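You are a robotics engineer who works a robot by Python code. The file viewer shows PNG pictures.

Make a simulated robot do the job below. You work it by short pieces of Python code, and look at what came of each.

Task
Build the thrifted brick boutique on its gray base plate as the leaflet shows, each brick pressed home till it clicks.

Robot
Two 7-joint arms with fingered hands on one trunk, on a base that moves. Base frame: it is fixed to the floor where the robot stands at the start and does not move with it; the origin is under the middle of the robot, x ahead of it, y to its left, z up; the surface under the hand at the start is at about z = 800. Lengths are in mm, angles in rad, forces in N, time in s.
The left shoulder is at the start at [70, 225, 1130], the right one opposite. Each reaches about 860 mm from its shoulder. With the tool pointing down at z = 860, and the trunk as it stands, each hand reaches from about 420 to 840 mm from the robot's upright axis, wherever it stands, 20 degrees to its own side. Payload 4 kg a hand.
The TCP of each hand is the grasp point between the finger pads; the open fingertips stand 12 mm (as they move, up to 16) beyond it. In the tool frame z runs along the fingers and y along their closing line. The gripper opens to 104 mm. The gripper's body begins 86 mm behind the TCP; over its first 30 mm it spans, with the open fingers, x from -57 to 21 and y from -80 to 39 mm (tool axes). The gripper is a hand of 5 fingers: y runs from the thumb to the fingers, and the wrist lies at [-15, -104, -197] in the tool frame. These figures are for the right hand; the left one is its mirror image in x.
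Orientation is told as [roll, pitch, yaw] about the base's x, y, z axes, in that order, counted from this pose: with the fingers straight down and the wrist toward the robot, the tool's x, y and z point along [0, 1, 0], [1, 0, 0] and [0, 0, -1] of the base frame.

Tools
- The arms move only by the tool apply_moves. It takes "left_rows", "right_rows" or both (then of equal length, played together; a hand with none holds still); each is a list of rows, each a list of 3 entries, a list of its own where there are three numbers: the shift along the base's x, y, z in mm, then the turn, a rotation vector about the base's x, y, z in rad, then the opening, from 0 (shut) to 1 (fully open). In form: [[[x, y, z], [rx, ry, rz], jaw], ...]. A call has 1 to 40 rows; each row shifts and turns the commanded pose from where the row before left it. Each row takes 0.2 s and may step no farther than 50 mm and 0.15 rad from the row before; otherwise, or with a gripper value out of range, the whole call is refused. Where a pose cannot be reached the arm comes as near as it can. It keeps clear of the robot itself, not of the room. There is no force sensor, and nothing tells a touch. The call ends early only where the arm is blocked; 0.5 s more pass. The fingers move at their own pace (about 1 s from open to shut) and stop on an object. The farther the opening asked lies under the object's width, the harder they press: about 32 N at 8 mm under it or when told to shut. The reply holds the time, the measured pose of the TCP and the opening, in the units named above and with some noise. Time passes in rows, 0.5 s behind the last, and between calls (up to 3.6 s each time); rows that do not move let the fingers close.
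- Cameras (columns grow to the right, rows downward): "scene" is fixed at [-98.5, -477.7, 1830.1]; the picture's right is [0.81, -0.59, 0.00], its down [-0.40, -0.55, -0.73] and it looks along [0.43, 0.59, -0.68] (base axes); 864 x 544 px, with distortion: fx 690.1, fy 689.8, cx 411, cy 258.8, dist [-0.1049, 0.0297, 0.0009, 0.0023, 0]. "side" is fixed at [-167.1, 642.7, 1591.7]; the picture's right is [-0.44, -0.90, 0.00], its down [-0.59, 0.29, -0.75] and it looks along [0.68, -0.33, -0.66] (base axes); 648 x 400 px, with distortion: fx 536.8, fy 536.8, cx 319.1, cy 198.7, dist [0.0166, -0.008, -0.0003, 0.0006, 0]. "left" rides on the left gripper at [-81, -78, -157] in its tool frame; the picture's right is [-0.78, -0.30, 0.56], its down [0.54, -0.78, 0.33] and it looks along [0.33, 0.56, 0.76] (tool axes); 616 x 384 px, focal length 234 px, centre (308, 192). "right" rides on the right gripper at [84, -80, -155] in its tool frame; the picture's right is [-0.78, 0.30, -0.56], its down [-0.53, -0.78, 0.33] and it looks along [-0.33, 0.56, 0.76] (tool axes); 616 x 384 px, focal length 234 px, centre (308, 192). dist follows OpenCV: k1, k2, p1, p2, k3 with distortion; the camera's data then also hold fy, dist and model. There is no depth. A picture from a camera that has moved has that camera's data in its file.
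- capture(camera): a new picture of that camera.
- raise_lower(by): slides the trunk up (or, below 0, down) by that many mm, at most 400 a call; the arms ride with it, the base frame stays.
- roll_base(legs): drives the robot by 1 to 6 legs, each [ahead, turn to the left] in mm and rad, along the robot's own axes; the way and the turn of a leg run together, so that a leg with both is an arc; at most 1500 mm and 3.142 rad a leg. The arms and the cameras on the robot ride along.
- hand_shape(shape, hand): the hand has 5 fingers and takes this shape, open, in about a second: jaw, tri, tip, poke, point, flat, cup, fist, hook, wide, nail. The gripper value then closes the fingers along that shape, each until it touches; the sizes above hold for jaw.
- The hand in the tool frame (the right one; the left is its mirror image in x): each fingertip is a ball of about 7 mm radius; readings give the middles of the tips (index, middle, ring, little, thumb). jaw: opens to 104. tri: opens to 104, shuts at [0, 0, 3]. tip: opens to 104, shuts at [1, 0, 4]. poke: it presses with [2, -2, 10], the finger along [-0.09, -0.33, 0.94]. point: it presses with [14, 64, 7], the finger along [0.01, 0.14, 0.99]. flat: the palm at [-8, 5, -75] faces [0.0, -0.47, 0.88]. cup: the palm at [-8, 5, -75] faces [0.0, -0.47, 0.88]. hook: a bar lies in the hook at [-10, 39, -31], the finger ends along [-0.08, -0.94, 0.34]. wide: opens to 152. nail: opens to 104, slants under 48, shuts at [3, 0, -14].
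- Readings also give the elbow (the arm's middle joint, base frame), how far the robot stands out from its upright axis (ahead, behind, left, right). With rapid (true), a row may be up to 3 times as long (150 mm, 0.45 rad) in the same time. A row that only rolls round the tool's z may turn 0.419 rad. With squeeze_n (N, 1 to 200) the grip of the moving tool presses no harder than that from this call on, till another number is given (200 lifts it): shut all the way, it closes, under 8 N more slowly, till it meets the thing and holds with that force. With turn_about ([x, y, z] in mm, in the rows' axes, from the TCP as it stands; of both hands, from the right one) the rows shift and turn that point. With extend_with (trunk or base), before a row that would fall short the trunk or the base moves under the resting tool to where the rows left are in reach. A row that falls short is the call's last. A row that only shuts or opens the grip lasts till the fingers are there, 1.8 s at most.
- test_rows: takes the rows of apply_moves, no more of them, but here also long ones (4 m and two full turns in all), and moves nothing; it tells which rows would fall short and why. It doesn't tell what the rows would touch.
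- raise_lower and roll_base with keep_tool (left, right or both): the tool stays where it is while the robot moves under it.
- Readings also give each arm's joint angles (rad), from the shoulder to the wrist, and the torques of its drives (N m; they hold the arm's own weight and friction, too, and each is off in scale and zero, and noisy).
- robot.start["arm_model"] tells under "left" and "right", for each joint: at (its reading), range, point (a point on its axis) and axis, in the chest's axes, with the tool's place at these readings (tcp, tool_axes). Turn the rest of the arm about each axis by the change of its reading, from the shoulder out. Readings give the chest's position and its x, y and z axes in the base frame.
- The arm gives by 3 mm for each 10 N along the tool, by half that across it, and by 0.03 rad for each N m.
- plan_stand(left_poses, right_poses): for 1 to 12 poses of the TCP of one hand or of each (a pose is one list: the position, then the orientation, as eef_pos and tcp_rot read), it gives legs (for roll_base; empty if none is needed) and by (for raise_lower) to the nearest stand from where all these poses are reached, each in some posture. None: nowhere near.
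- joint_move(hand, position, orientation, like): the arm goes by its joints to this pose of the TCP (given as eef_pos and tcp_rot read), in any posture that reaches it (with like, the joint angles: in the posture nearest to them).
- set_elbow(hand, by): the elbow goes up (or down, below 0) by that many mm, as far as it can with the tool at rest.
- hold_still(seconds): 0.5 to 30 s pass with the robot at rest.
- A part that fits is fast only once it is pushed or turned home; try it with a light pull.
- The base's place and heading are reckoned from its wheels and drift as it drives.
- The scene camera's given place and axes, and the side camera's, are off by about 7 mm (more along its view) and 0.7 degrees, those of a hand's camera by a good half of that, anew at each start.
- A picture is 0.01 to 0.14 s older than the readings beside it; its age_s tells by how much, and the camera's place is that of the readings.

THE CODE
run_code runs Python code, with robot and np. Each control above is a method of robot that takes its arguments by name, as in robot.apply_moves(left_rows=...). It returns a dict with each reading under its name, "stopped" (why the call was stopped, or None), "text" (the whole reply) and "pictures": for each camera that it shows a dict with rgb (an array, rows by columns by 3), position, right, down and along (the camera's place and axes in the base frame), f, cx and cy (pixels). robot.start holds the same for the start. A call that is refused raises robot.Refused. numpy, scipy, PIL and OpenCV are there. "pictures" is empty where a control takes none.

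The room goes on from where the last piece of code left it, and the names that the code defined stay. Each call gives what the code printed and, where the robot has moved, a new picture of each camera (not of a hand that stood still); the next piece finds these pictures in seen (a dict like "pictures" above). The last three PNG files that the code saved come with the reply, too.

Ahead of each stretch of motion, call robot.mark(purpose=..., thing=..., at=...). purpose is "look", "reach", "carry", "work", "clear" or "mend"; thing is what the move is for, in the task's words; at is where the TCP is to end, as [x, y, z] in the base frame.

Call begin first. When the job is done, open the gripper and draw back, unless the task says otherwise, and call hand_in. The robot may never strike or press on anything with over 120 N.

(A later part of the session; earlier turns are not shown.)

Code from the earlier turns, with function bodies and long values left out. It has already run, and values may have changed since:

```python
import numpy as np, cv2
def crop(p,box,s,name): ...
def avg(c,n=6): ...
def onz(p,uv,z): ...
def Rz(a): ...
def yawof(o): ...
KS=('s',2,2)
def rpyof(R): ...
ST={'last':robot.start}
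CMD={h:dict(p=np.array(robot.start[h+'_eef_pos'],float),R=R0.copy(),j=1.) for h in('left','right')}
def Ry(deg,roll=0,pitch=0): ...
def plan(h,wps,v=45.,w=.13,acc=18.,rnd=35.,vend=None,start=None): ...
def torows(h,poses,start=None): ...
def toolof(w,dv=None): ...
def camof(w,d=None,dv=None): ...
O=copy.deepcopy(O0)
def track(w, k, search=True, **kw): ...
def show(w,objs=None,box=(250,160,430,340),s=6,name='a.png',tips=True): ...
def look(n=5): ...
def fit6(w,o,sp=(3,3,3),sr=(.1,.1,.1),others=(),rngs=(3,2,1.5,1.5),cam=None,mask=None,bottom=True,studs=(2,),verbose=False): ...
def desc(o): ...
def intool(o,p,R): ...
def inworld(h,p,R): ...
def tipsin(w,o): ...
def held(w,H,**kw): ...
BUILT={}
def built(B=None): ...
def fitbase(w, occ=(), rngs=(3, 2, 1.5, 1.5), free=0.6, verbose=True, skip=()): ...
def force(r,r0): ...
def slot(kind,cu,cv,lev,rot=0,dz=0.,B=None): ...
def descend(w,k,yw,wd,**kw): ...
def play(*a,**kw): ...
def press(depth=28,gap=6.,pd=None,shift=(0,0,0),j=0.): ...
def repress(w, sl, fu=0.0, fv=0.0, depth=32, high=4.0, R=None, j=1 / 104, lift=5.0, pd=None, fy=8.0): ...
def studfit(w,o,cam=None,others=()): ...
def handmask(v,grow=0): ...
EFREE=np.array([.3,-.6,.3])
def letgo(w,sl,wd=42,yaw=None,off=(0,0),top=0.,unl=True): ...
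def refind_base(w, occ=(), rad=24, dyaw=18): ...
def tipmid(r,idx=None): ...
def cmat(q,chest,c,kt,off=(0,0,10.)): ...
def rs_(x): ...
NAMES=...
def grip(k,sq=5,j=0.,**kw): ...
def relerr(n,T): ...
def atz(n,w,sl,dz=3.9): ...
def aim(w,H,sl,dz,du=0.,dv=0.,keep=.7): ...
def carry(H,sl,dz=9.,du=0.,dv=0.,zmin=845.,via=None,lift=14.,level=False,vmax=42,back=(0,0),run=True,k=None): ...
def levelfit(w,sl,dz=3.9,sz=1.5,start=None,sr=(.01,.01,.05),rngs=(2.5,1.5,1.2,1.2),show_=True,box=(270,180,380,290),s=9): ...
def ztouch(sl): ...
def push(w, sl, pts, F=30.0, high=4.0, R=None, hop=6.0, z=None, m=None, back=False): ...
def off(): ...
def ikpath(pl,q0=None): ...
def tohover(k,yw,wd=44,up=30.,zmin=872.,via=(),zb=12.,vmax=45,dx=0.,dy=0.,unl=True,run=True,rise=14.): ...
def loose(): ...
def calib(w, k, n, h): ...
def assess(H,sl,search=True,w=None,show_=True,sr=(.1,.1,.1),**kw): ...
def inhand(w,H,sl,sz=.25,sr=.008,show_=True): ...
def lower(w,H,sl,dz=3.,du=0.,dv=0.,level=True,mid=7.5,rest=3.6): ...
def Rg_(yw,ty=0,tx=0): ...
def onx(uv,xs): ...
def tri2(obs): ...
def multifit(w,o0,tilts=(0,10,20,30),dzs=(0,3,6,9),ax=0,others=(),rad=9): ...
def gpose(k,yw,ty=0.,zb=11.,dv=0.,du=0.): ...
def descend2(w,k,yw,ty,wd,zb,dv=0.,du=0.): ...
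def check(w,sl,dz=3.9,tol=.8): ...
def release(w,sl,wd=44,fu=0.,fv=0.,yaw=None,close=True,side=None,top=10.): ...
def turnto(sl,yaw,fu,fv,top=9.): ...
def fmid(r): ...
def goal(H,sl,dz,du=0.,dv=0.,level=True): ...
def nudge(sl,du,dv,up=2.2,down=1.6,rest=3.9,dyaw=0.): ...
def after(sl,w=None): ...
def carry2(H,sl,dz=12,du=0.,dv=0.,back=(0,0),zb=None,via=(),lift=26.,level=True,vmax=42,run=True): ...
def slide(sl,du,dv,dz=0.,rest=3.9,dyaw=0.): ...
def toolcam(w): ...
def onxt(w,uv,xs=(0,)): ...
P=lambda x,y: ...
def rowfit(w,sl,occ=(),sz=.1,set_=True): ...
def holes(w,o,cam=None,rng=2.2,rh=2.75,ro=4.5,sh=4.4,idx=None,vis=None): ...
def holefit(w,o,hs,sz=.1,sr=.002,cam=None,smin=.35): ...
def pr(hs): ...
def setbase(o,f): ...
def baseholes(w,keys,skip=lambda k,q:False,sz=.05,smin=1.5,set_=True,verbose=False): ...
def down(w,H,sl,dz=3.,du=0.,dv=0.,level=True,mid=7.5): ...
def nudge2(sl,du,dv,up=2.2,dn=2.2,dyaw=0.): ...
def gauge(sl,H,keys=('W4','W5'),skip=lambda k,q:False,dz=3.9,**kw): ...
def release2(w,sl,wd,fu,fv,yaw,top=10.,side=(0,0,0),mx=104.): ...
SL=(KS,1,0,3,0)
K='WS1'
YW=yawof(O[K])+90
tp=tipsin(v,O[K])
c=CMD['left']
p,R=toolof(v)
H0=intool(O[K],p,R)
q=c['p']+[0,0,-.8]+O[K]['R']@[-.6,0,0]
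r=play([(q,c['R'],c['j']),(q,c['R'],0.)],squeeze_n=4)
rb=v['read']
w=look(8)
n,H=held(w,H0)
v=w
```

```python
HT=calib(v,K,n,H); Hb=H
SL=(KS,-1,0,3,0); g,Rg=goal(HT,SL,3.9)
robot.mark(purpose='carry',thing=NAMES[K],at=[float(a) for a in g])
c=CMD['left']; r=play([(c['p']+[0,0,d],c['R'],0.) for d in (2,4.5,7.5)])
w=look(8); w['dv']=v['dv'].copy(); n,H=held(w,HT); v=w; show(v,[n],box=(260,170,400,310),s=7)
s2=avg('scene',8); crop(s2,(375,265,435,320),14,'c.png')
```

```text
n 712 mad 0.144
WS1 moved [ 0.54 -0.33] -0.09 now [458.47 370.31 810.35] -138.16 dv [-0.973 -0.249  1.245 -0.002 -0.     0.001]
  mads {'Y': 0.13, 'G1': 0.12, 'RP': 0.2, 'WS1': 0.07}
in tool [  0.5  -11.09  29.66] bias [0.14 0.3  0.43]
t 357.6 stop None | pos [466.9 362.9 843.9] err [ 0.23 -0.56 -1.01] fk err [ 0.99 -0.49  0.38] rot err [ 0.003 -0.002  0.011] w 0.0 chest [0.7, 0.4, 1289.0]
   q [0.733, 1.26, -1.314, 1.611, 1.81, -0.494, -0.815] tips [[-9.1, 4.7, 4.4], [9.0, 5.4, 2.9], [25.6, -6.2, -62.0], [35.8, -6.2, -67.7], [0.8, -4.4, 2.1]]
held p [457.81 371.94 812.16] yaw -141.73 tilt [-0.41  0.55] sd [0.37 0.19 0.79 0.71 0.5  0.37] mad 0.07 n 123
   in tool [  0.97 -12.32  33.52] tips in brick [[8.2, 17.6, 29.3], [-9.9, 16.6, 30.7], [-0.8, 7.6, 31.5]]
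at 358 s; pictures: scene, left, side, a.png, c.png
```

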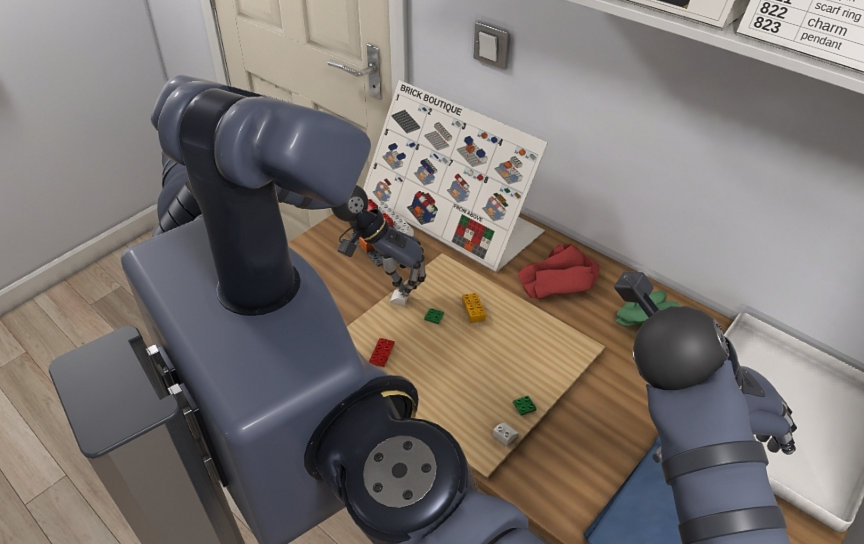

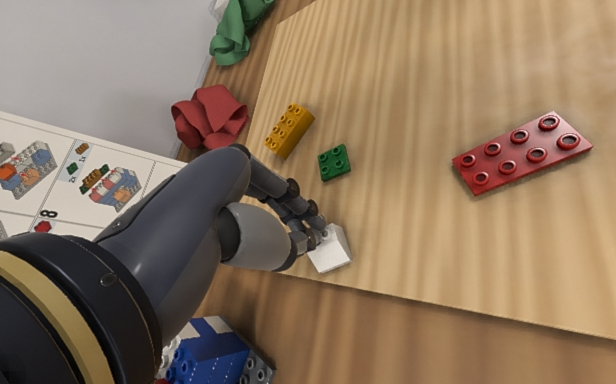

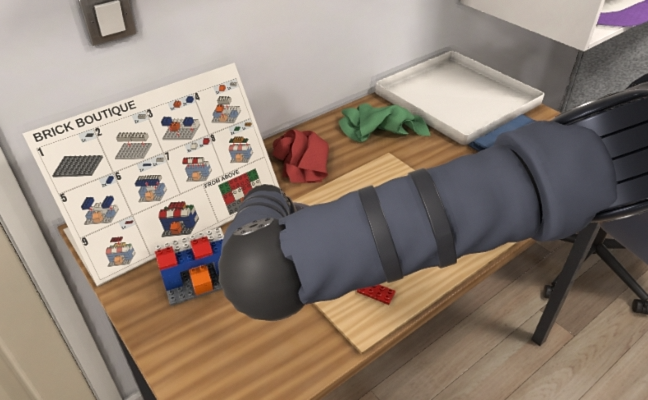

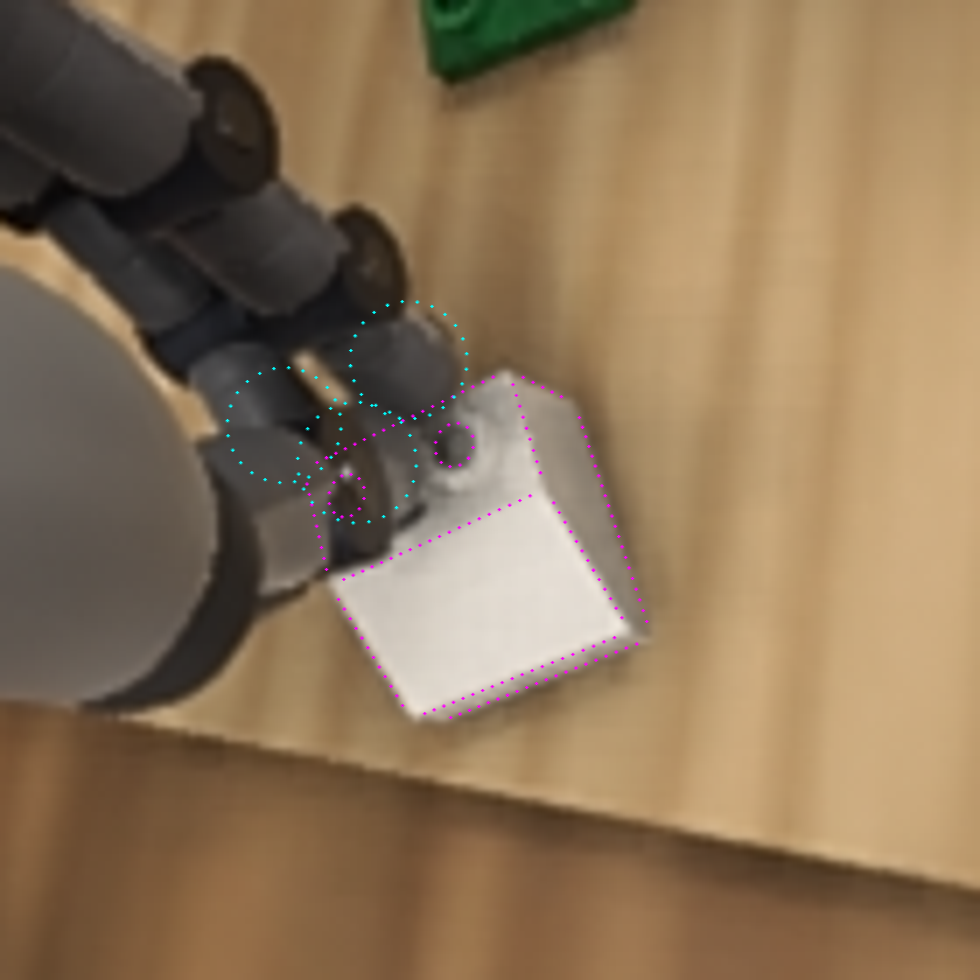

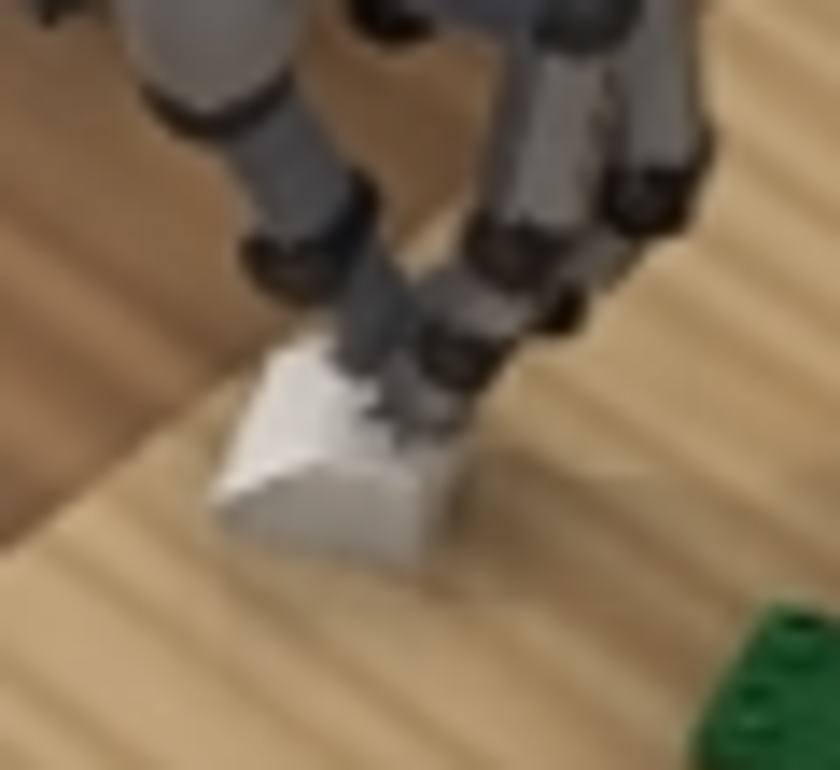

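```python
O[K]['on']='board'; O[K].update(p=np.r_[n['p'][:2],810.35],R=Rz(np.radians(yawof(n))))
v=look(8); track(v,K); print(desc(O[K])); cam=camof(v)
g_=v['rgb'].astype(float).mean(2)
pts=[]
for x in range(300,600,20):
    y0=int(round(276+(x-300)*(333-276)/316)); col=g_[y0-8:y0+9,x-1:x+2].mean(1); d=np.diff(col); i=d.argmin(); 
    a,b,c_=d[max(i-1,0)],d[i],d[min(i+1,len(d)-1)]; y=y0-8+i+.5+(.5*(a-c_)/(a-2*b+c_)); pts.append((x,y))
W=np.array([np.ravel(onz(cam,np.array([q_],float),810.35)) for q_ in pts]); print(np.c_[pts,W[:,:2]].round(1))
A=np.polyfit(W[:,0],W[:,1],1); print(A, np.degrees(np.arctan(A[0])))
o=O[K]; lip=o['p']+o['R']@[0,-15.76,0]; nb=np.array([-A[0],1,0])/np.hypot(A[0],1); E0=np.array([0,A[1],810.35]); print('lip',lip,'dist to edge',(E0-lip)@nb,'nb',nb,'-v',-o['R'][:,1])
crop(v,(250,190,450,340),5,'b.png')
s2=avg('scene',8); crop(s2,(420,330,620,490),5,'c.png')
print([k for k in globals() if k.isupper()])
```

```text
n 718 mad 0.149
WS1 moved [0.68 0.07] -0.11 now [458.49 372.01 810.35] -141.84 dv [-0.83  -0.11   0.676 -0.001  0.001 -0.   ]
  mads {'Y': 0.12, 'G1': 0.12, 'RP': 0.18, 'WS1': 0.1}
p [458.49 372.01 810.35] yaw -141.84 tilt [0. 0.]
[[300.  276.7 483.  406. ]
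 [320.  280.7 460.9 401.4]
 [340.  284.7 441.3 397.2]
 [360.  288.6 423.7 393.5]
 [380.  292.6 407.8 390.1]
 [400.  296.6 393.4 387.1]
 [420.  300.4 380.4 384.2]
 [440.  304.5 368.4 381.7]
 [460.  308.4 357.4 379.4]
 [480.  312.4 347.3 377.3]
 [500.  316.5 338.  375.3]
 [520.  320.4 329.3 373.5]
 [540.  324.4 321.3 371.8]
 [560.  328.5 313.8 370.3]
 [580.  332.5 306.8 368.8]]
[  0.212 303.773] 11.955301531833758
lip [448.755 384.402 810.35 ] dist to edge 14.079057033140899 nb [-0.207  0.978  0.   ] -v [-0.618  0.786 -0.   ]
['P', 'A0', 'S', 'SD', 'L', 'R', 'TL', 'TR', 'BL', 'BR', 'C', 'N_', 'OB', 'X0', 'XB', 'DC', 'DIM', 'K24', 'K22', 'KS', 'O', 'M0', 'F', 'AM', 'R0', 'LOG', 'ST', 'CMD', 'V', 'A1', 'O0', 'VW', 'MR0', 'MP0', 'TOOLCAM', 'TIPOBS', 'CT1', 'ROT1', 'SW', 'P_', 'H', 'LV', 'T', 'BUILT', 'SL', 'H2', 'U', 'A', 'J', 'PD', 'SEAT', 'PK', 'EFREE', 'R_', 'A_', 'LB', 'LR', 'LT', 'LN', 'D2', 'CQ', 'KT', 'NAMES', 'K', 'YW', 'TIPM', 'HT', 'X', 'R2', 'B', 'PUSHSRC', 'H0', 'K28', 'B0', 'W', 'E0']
at 358 s; pictures: b.png, c.png
```

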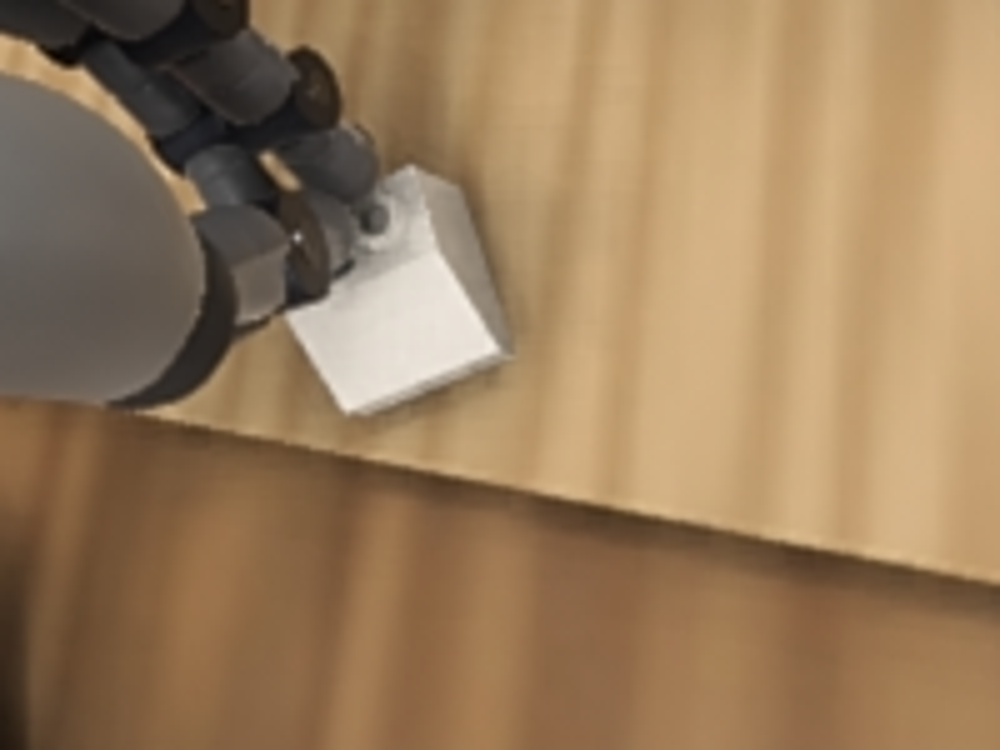

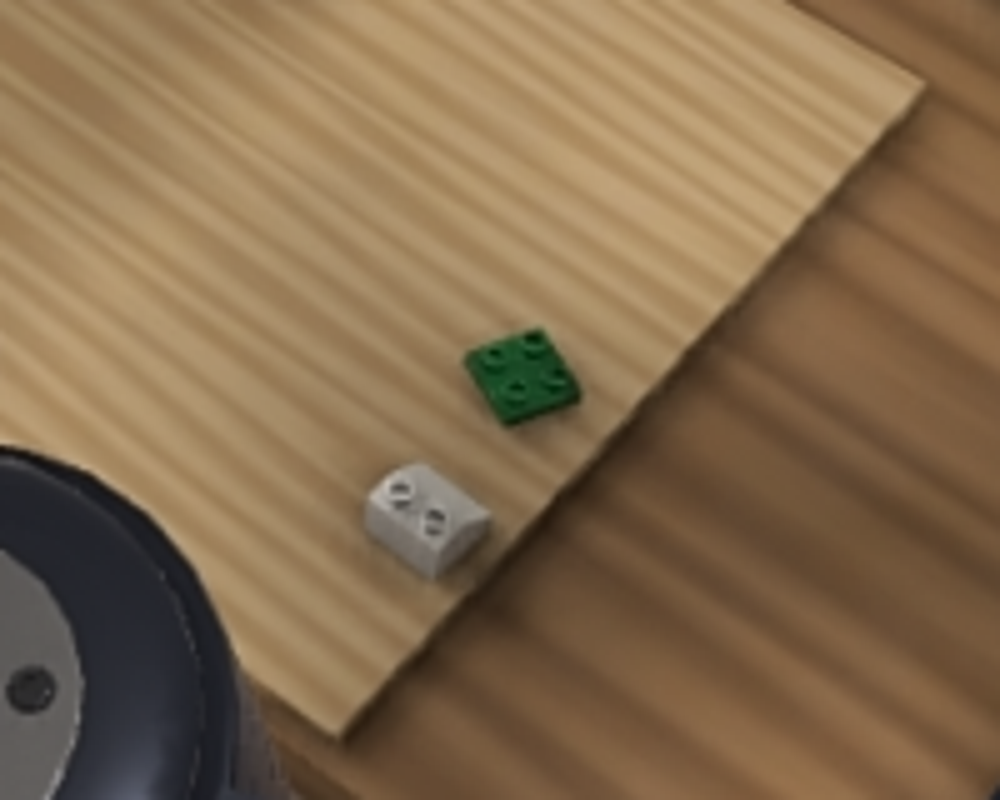

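```python
o=O[K]; YW=yawof(o)+90; TX=-8.4; R=Rg_(YW,0,TX); wd=74
g=o['p']+o['R']@[0,-19,6.0]-R@[0,-1.2,3.5]; e=(toolof(v)[0]-v['cmd']['p'])*.7+EFREE*.3; gc=g-e
for nm,t in dict(f=(0,44.5,3.8),th=(0,-45,3.2),f2=(0,20,4.2),th2=(0,-22.4,2.8)).items(): print(nm,((g+R@t-o['p'])@o['R']).round(1))
c=CMD['left']
pl=plan('left',[(c['p']+[0,0,7],None,20/104),(gc+[0,0,36],R,wd/104),(gc+[0,0,22],None,None),(gc,None,None)],v=14,acc=8,rnd=5,vend=3)
t=robot.test_rows(left_rows=torows('left',pl))['text']; print(len(pl),t[:60],[(p.round(0).tolist(),round(j*104)) for p,_,j in pl])
```

```text
f [-0.  26.3 12.4]
th [ -0.  -62.4  -0.1]
f2 [-0.   2.1  8.4]
th2 [ -0.  -40.1   3.6]
8 every row is in reach
left fingertips at the last pose, as n [([467.0, 364.0, 850.0], 13), ([461.0, 371.0, 853.0], 36), ([454.0, 380.0, 855.0], 57), ([448.0, 387.0, 853.0], 74), ([448.0, 387.0, 842.0], 74), ([448.0, 387.0, 830.0], 74), ([448.0, 387.0, 822.0], 74), ([448.0, 387.0, 820.0], 74)]
at 358 s; pictures: scene, side
```

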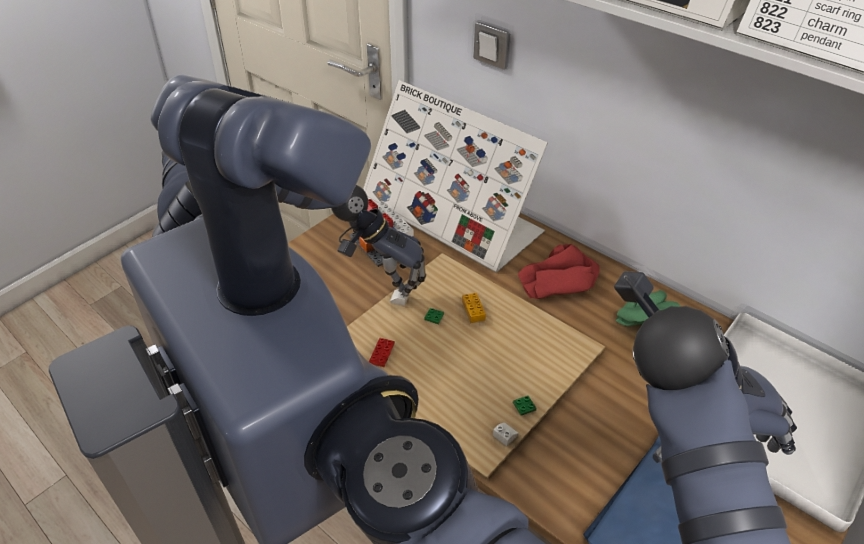

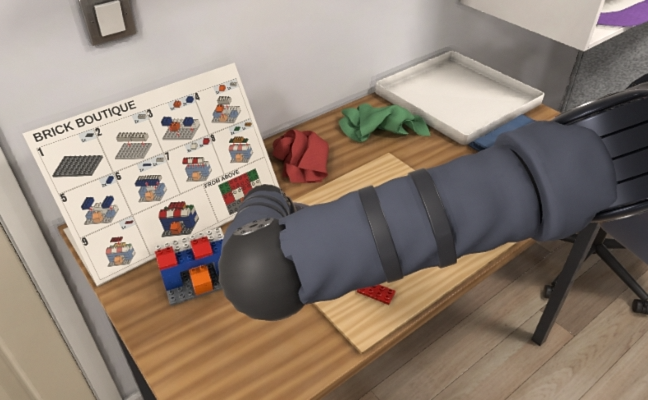

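```python
wd=77
pl=plan('left',[(c['p']+[0,0,7],None,24/104),(gc+[0,0,37],R,wd/104),(gc+[0,0,22],None,None),(gc,None,None)],v=12,acc=8,rnd=5,vend=3)
robot.mark(purpose='mend',thing=NAMES[K],at=[float(a) for a in g])
rb=ST['last']; r=play(pl,squeeze_n=5)
v=look(8); track(v,K); print(tipsin(v,O[K])); show(v,loose(),box=(240,150,400,330),s=6); print(force(r,rb).round(1))
```

```text
t 359.6 stop None | pos [446.8 386.5 820.5] err [-0.98 -0.78  0.75] fk err [ 0.37 -0.52  0.87] rot err [0.001 0.005 0.008] w 77.7 chest [0.9, 0.4, 1289.1]
   q [0.461, 1.258, -1.105, 1.466, 2.372, -0.536, -1.522] tips [[-8.9, 45.2, 3.4], [7.8, 46.3, 4.2], [25.3, -6.6, -55.3], [35.7, -7.6, -61.9], [0.3, -46.0, 3.5]]
n 646 mad 0.11
WS1 moved [-0.   -0.05] 0.42 now [458.49 371.96 810.35] -141.42 dv [-0.897 -0.503  0.583 -0.001 -0.001  0.001]
  mads {'Y': 0.1, 'G1': 0.14, 'RP': 0.11, 'WS1': 0.14}
[[9.9, 26.6, 13.9], [-6.8, 27.8, 13.2], [0.9, -63.6, 0.5]]
[ 4.1 -1.8 -4.1]
at 360 s; pictures: scene, left, side, a.png
```

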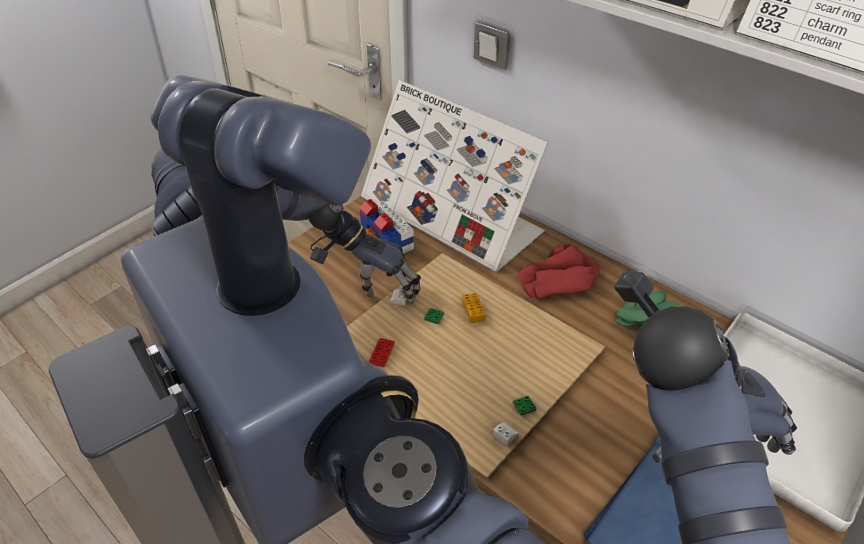

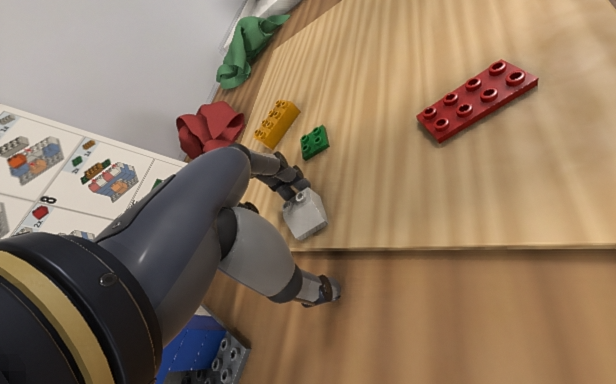

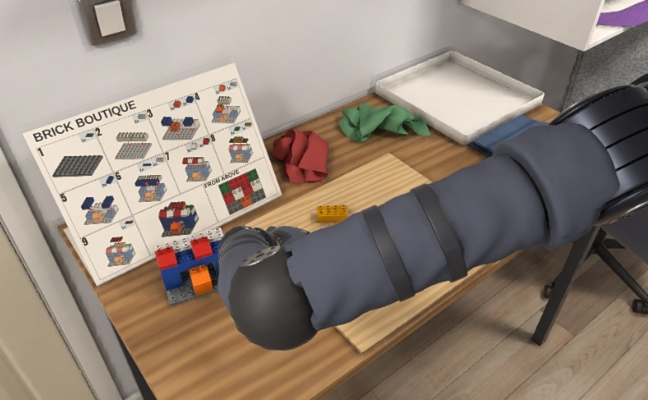

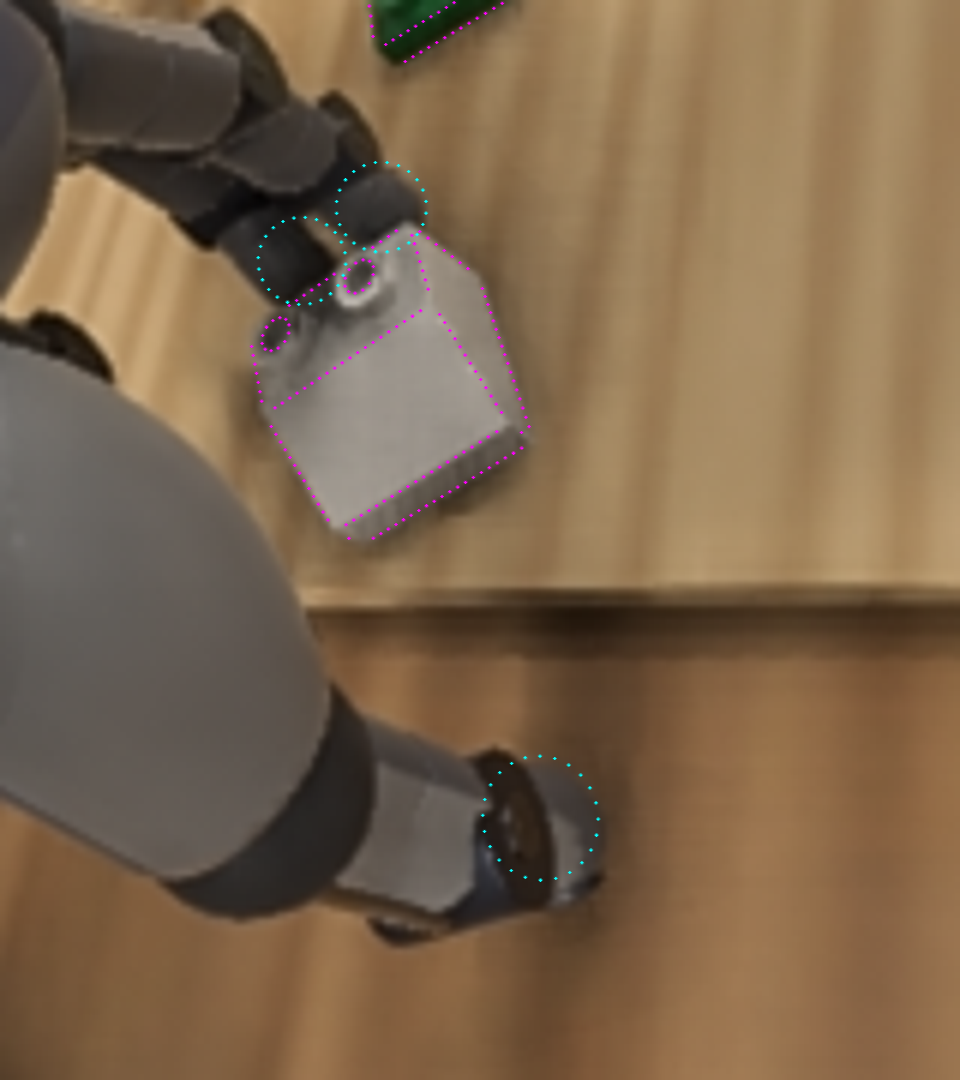

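```python
c=CMD['left']; q=c['p']+[0,0,-.8]; o=O[K]; p,R=toolof(v)
H0=intool(dict(o,p=o['p']+o['R']@[0,-19.5,0]),p+[0,0,-.8],R)
rb=ST['last']; r=play([(q,c['R'],c['j']),(q,c['R'],0.),(q,c['R'],0.)],squeeze_n=5); O[K]['on']='hand'
w=look(8); w['dv']=v['dv'].copy(); n,H=held(w,H0); v=w; show(v,[n],box=(250,170,390,310),s=7); print(force(r,rb).round(1))
```

```text
t 362.3 stop None | pos [447.1 386.  819.7] err [-0.68 -1.28  0.75] fk err [-0.53 -0.    0.49] rot err [0.002 0.003 0.009] w 24.8 chest [0.7, 0.5, 1289.1]
   q [0.459, 1.257, -1.105, 1.464, 2.372, -0.536, -1.524] tips [[-8.5, 18.0, 4.2], [8.7, 18.4, 3.9], [25.5, -7.2, -59.1], [36.0, -8.0, -65.3], [-0.4, -25.2, 3.0]]
held p [443.68 390.04 811.76] yaw -140.81 tilt [-1.08  1.38] sd [0.4  0.74 0.8  1.33 0.66 0.58] mad 0.08 n 76
   in tool [ 0.91 -5.62  7.3 ] tips in brick [[9.5, 22.7, 7.1], [-7.7, 23.2, 7.1], [1.1, -20.0, 1.1]]
[ 0.2 -0.5  1.8]
at 362 s; pictures: scene, left, side, a.png
```

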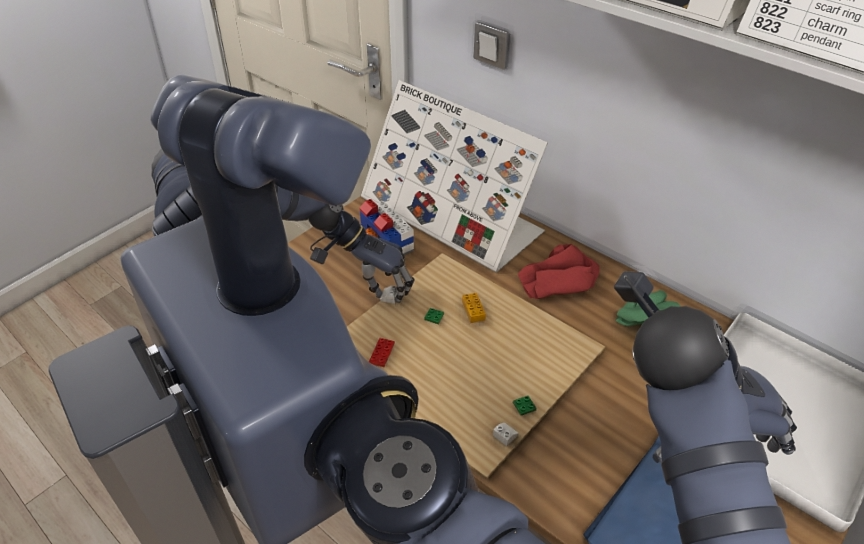

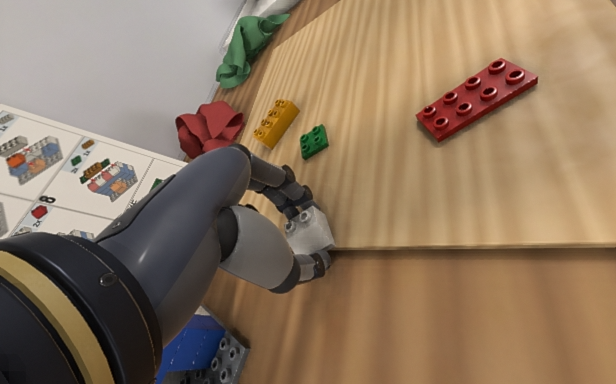

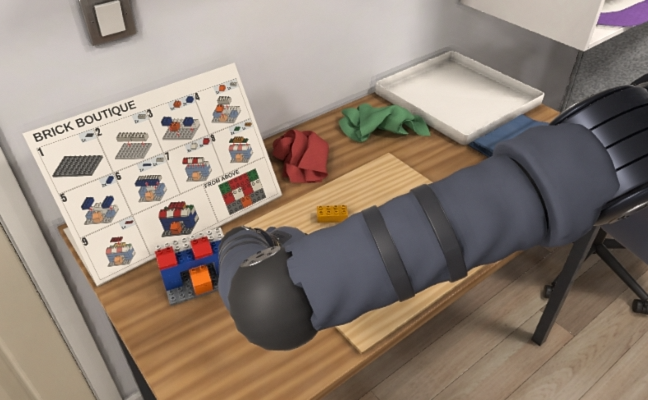

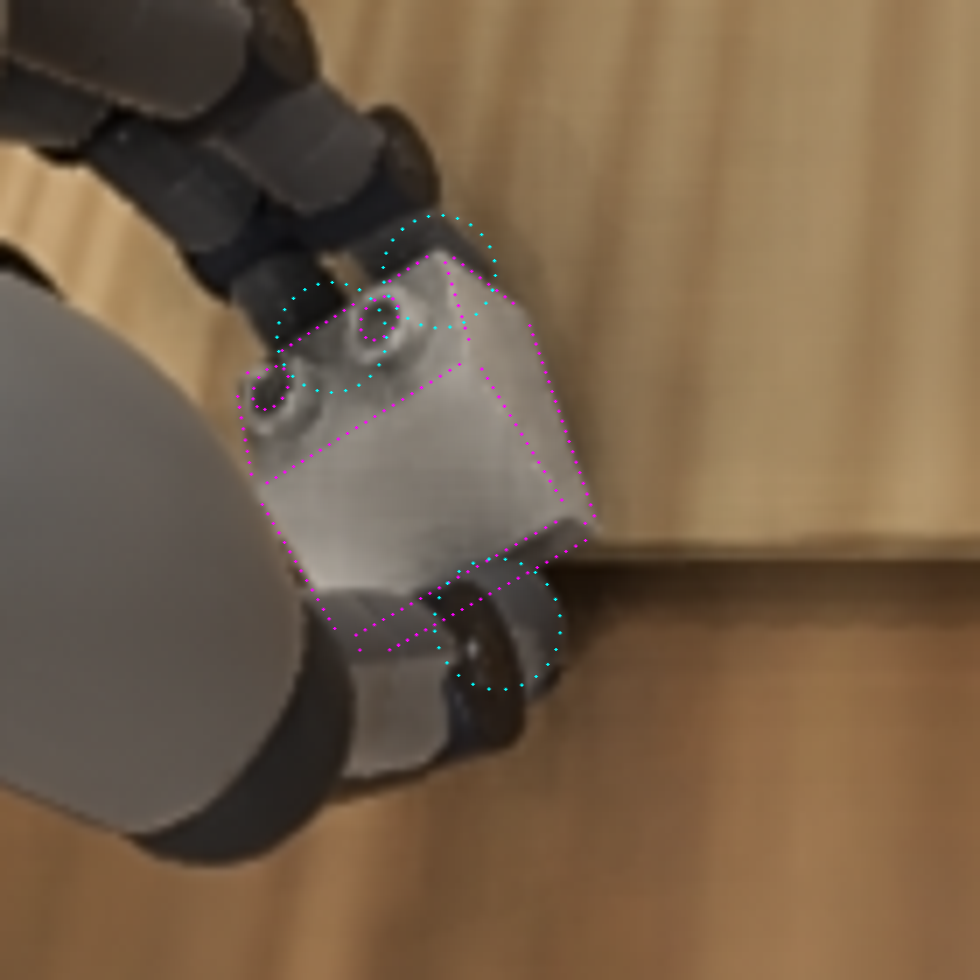

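```python
HT=calib(v,K,n,H); print(tipsin(v,O[K]))
SL=(KS,-1,0,3,0); g,Rg=goal(HT,SL,3.9,level=False); print(g,np.degrees(rpyof(Rg)))
robot.mark(purpose='carry',thing=NAMES[K],at=[float(a) for a in g])
c=CMD['left']; r=play([(c['p']+[0,0,d],c['R'],0.) for d in (3,9)])
w=look(8); w['dv']=v['dv'].copy(); n,H=held(w,HT); v=w; show(v,[n],box=(250,170,390,310),s=7)
s2=avg('scene',8); crop(s2,(365,262,425,317),14,'c.png')
```

```text
n 609 mad 0.113
WS1 moved [ 1.47 -0.69] 0.25 now [445.15 389.35 810.35] -140.56 dv [-0.759 -0.438  0.811 -0.001 -0.001  0.001]
  mads {'Y': 0.12, 'G1': 0.17, 'RP': 0.1, 'WS1': 0.23}
in tool [ 1.47 -4.46  9.12] bias [0.78 1.52 2.35]
[[10.3, 21.4, 8.1], [-6.9, 22.0, 8.5], [1.6, -21.4, 3.1]]
[536.506 566.129 878.642] [-0.06  -8.303 -3.168]
t 363.2 stop None | pos [447.1 387.2 828.2] err [-0.68 -0.08  0.25] fk err [ 0.02 -0.61 -0.29] rot err [0.002 0.003 0.009] w 24.1 chest [0.7, 0.4, 1289.0]
   q [0.468, 1.274, -1.105, 1.487, 2.361, -0.536, -1.499] tips [[-8.6, 18.1, 5.1], [8.4, 18.3, 4.5], [24.4, -6.2, -63.0], [36.5, -7.3, -69.2], [-0.4, -25.2, 3.0]]
held p [443.64 390.43 819.8 ] yaw -142.39 tilt [-1.3 -1.9] sd [0.4  0.71 0.75 1.14 0.64 0.53] mad 0.20 n 77
   in tool [ 0.74 -6.09  8.32] tips in brick [[9.1, 23.5, 6.9], [-7.8, 23.3, 8.1], [1.6, -19.7, 2.0]]
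at 363 s; pictures: scene, left, side, a.png, c.png
```

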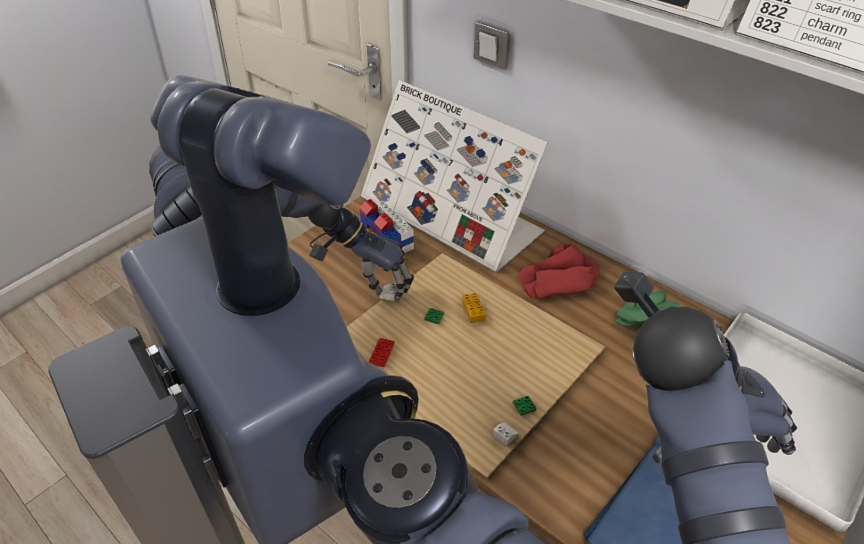

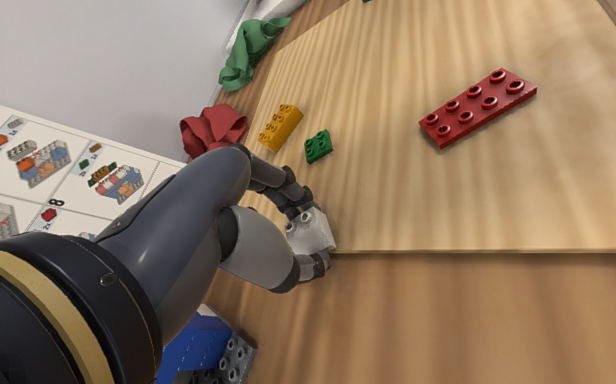

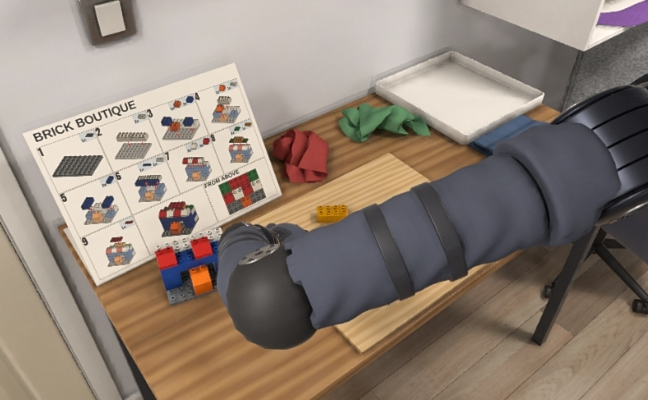

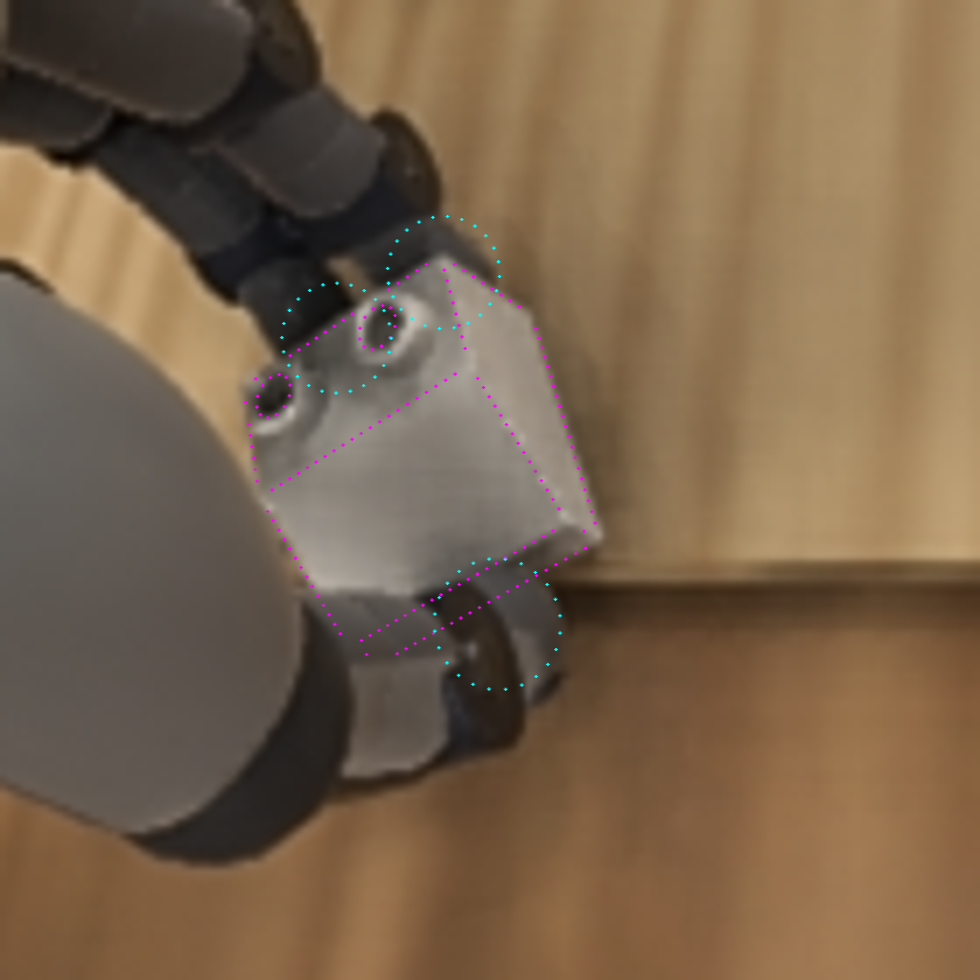

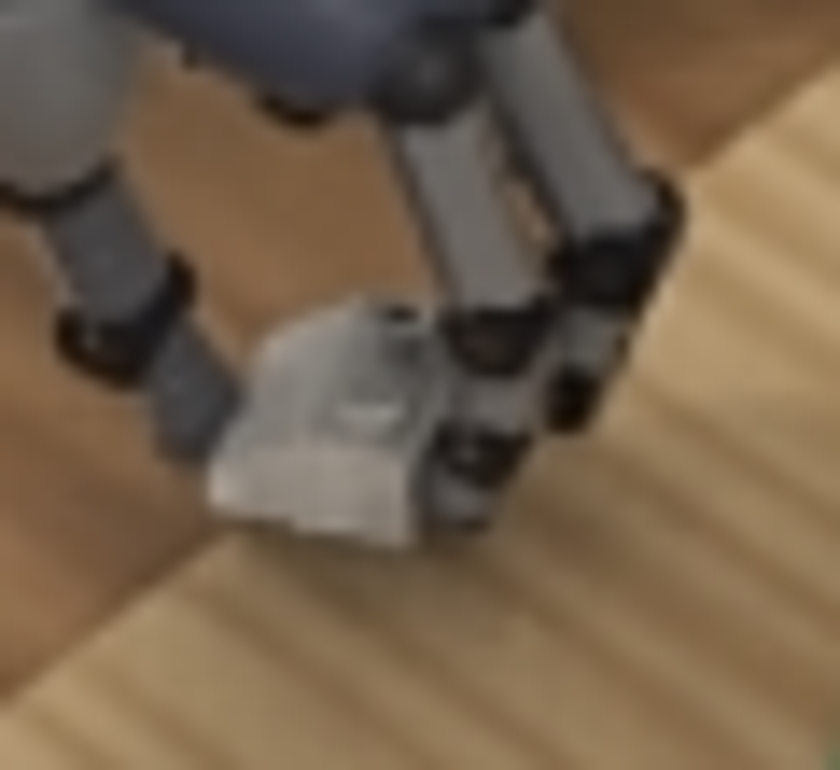

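```python
H1=dict(HT,p=HT['p']+[-.1,-.3,.6])
g,Rg=goal(H1,SL,21.5,level=False); c=CMD['left']; Bm=O['base']['R']
pl=plan('left',[(c['p']+[0,0,22],None,None),(np.array([462,430,893.]),Rg_(-35,0,TX),None),(g+Bm@[8,-38,12],Rg,None),(g+Bm@[0,-5,8],None,None),(g,None,None)],v=38,acc=9,rnd=14,vend=4)
t=robot.test_rows(left_rows=torows('left',pl))['text']; print(len(pl),t[:60],ikpath(pl),[p.round(0).tolist() for p,_,j in pl]); assert 'every row' in t
r=play(pl); rfree=r
v=look(10); refind_base(v,rad=4.5,dyaw=3); p,R=toolof(v); oh=inworld(H1,p,R); fitbase(v,[oh],free=1.5); fitbase(v,[oh])
p,R=toolof(v); oh=inworld(H1,p,R)
n=fit6(v,oh,sp=(1.5,1.5,.25),sr=(.015,.015,.03),others=built(),rngs=(2,1.5,1.2)); H=intool(n,p,R); print(desc(n),H['p'].round(2),H1['p'].round(2)); relerr(n,slot(*SL))
f=fit6(v,oh,sp=(3,3,2),others=built()); print('free',desc(f))
show(v,[n,O['base']]+built(),box=(270,170,390,290),s=9,tips=False); crop(v,(270,170,390,290),9,'b.png')
```

```text
13 every row is in reach
left fingertips at the last pose, as n (True, np.float64(0.5), array([ 0.73,  1.34, -1.21,  1.27,  1.9 , -0.31, -0.46])) [[448.0, 387.0, 834.0], [448.0, 388.0, 848.0], [452.0, 399.0, 861.0], [457.0, 415.0, 877.0], [463.0, 435.0, 893.0], [472.0, 464.0, 897.0], [480.0, 494.0, 901.0], [488.0, 523.0, 904.0], [495.0, 549.0, 908.0], [509.0, 562.0, 908.0], [527.0, 565.0, 906.0], [535.0, 566.0, 900.0], [537.0, 566.0, 897.0]]
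t 366.1 stop None | pos [536.5 566.7 897.8] err [-0.22  0.48  0.92] fk err [-0.61  0.37  0.63] rot err [-0.003 -0.005  0.006] w 24.1 chest [0.1, 0.7, 1290.0]
   q [0.775, 1.351, -1.278, 1.278, 1.929, -0.288, -0.459] tips [[-8.6, 18.1, 5.1], [8.4, 18.3, 4.5], [25.5, -4.8, -64.1], [36.5, -7.3, -69.2], [-0.4, -25.2, 3.0]]
base -> [534.626 552.674 800.676] -92.40169876191092
base moved [-0.45  0.26] -0.09 dv [ 0.05  -0.029 -0.544  0.003 -0.002  0.   ] mads {'base': (209, 0.16), 'W1': (18, 0.38), 'O22': (37, 0.48), 'B22a': (37, 0.5), 'B22b': (21, 0.32), 'OS': (107, 0.15), 'B24b': (55, 0.67), 'B24a': (11, 0.28), 'W5': (13, 0.38), 'W4': (142, 0.18), 'B28': (146, 0.43), 'RS1': (111, 0.29)}
base moved [-0.02  0.02] -0.0 dv [ 0.016 -0.017 -0.525  0.003 -0.002  0.   ] mads {'base': (209, 0.16), 'W1': (18, 0.39), 'O22': (37, 0.49), 'B22a': (37, 0.51), 'B22b': (21, 0.32), 'OS': (107, 0.15), 'B24b': (55, 0.66), 'B24a': (11, 0.27), 'W5': (13, 0.38), 'W4': (142, 0.17), 'B28': (146, 0.43), 'RS1': (111, 0.29)}
p [533.21 567.65 886.69] yaw -93.95 tilt [-0.04 -0.57] sd [0.21 0.31 0.24 0.73 0.53 0.49] mad 0.18 n 78 [ 1.35 -5.06  9.6 ] [ 1.37 -4.76  9.72]
   off slot, plate axes (u,v,z) [ 1.36 -1.58 21.31] turn [-0.05 -0.57 -1.45]
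free p [531.46 566.86 888.27] yaw -93.60 tilt [-1.8  -0.86] sd [0.39 0.7  0.74 1.11 0.59 0.5 ] mad 0.10 n 78
at 366 s; pictures: scene, left, side, a.png, b.png
```

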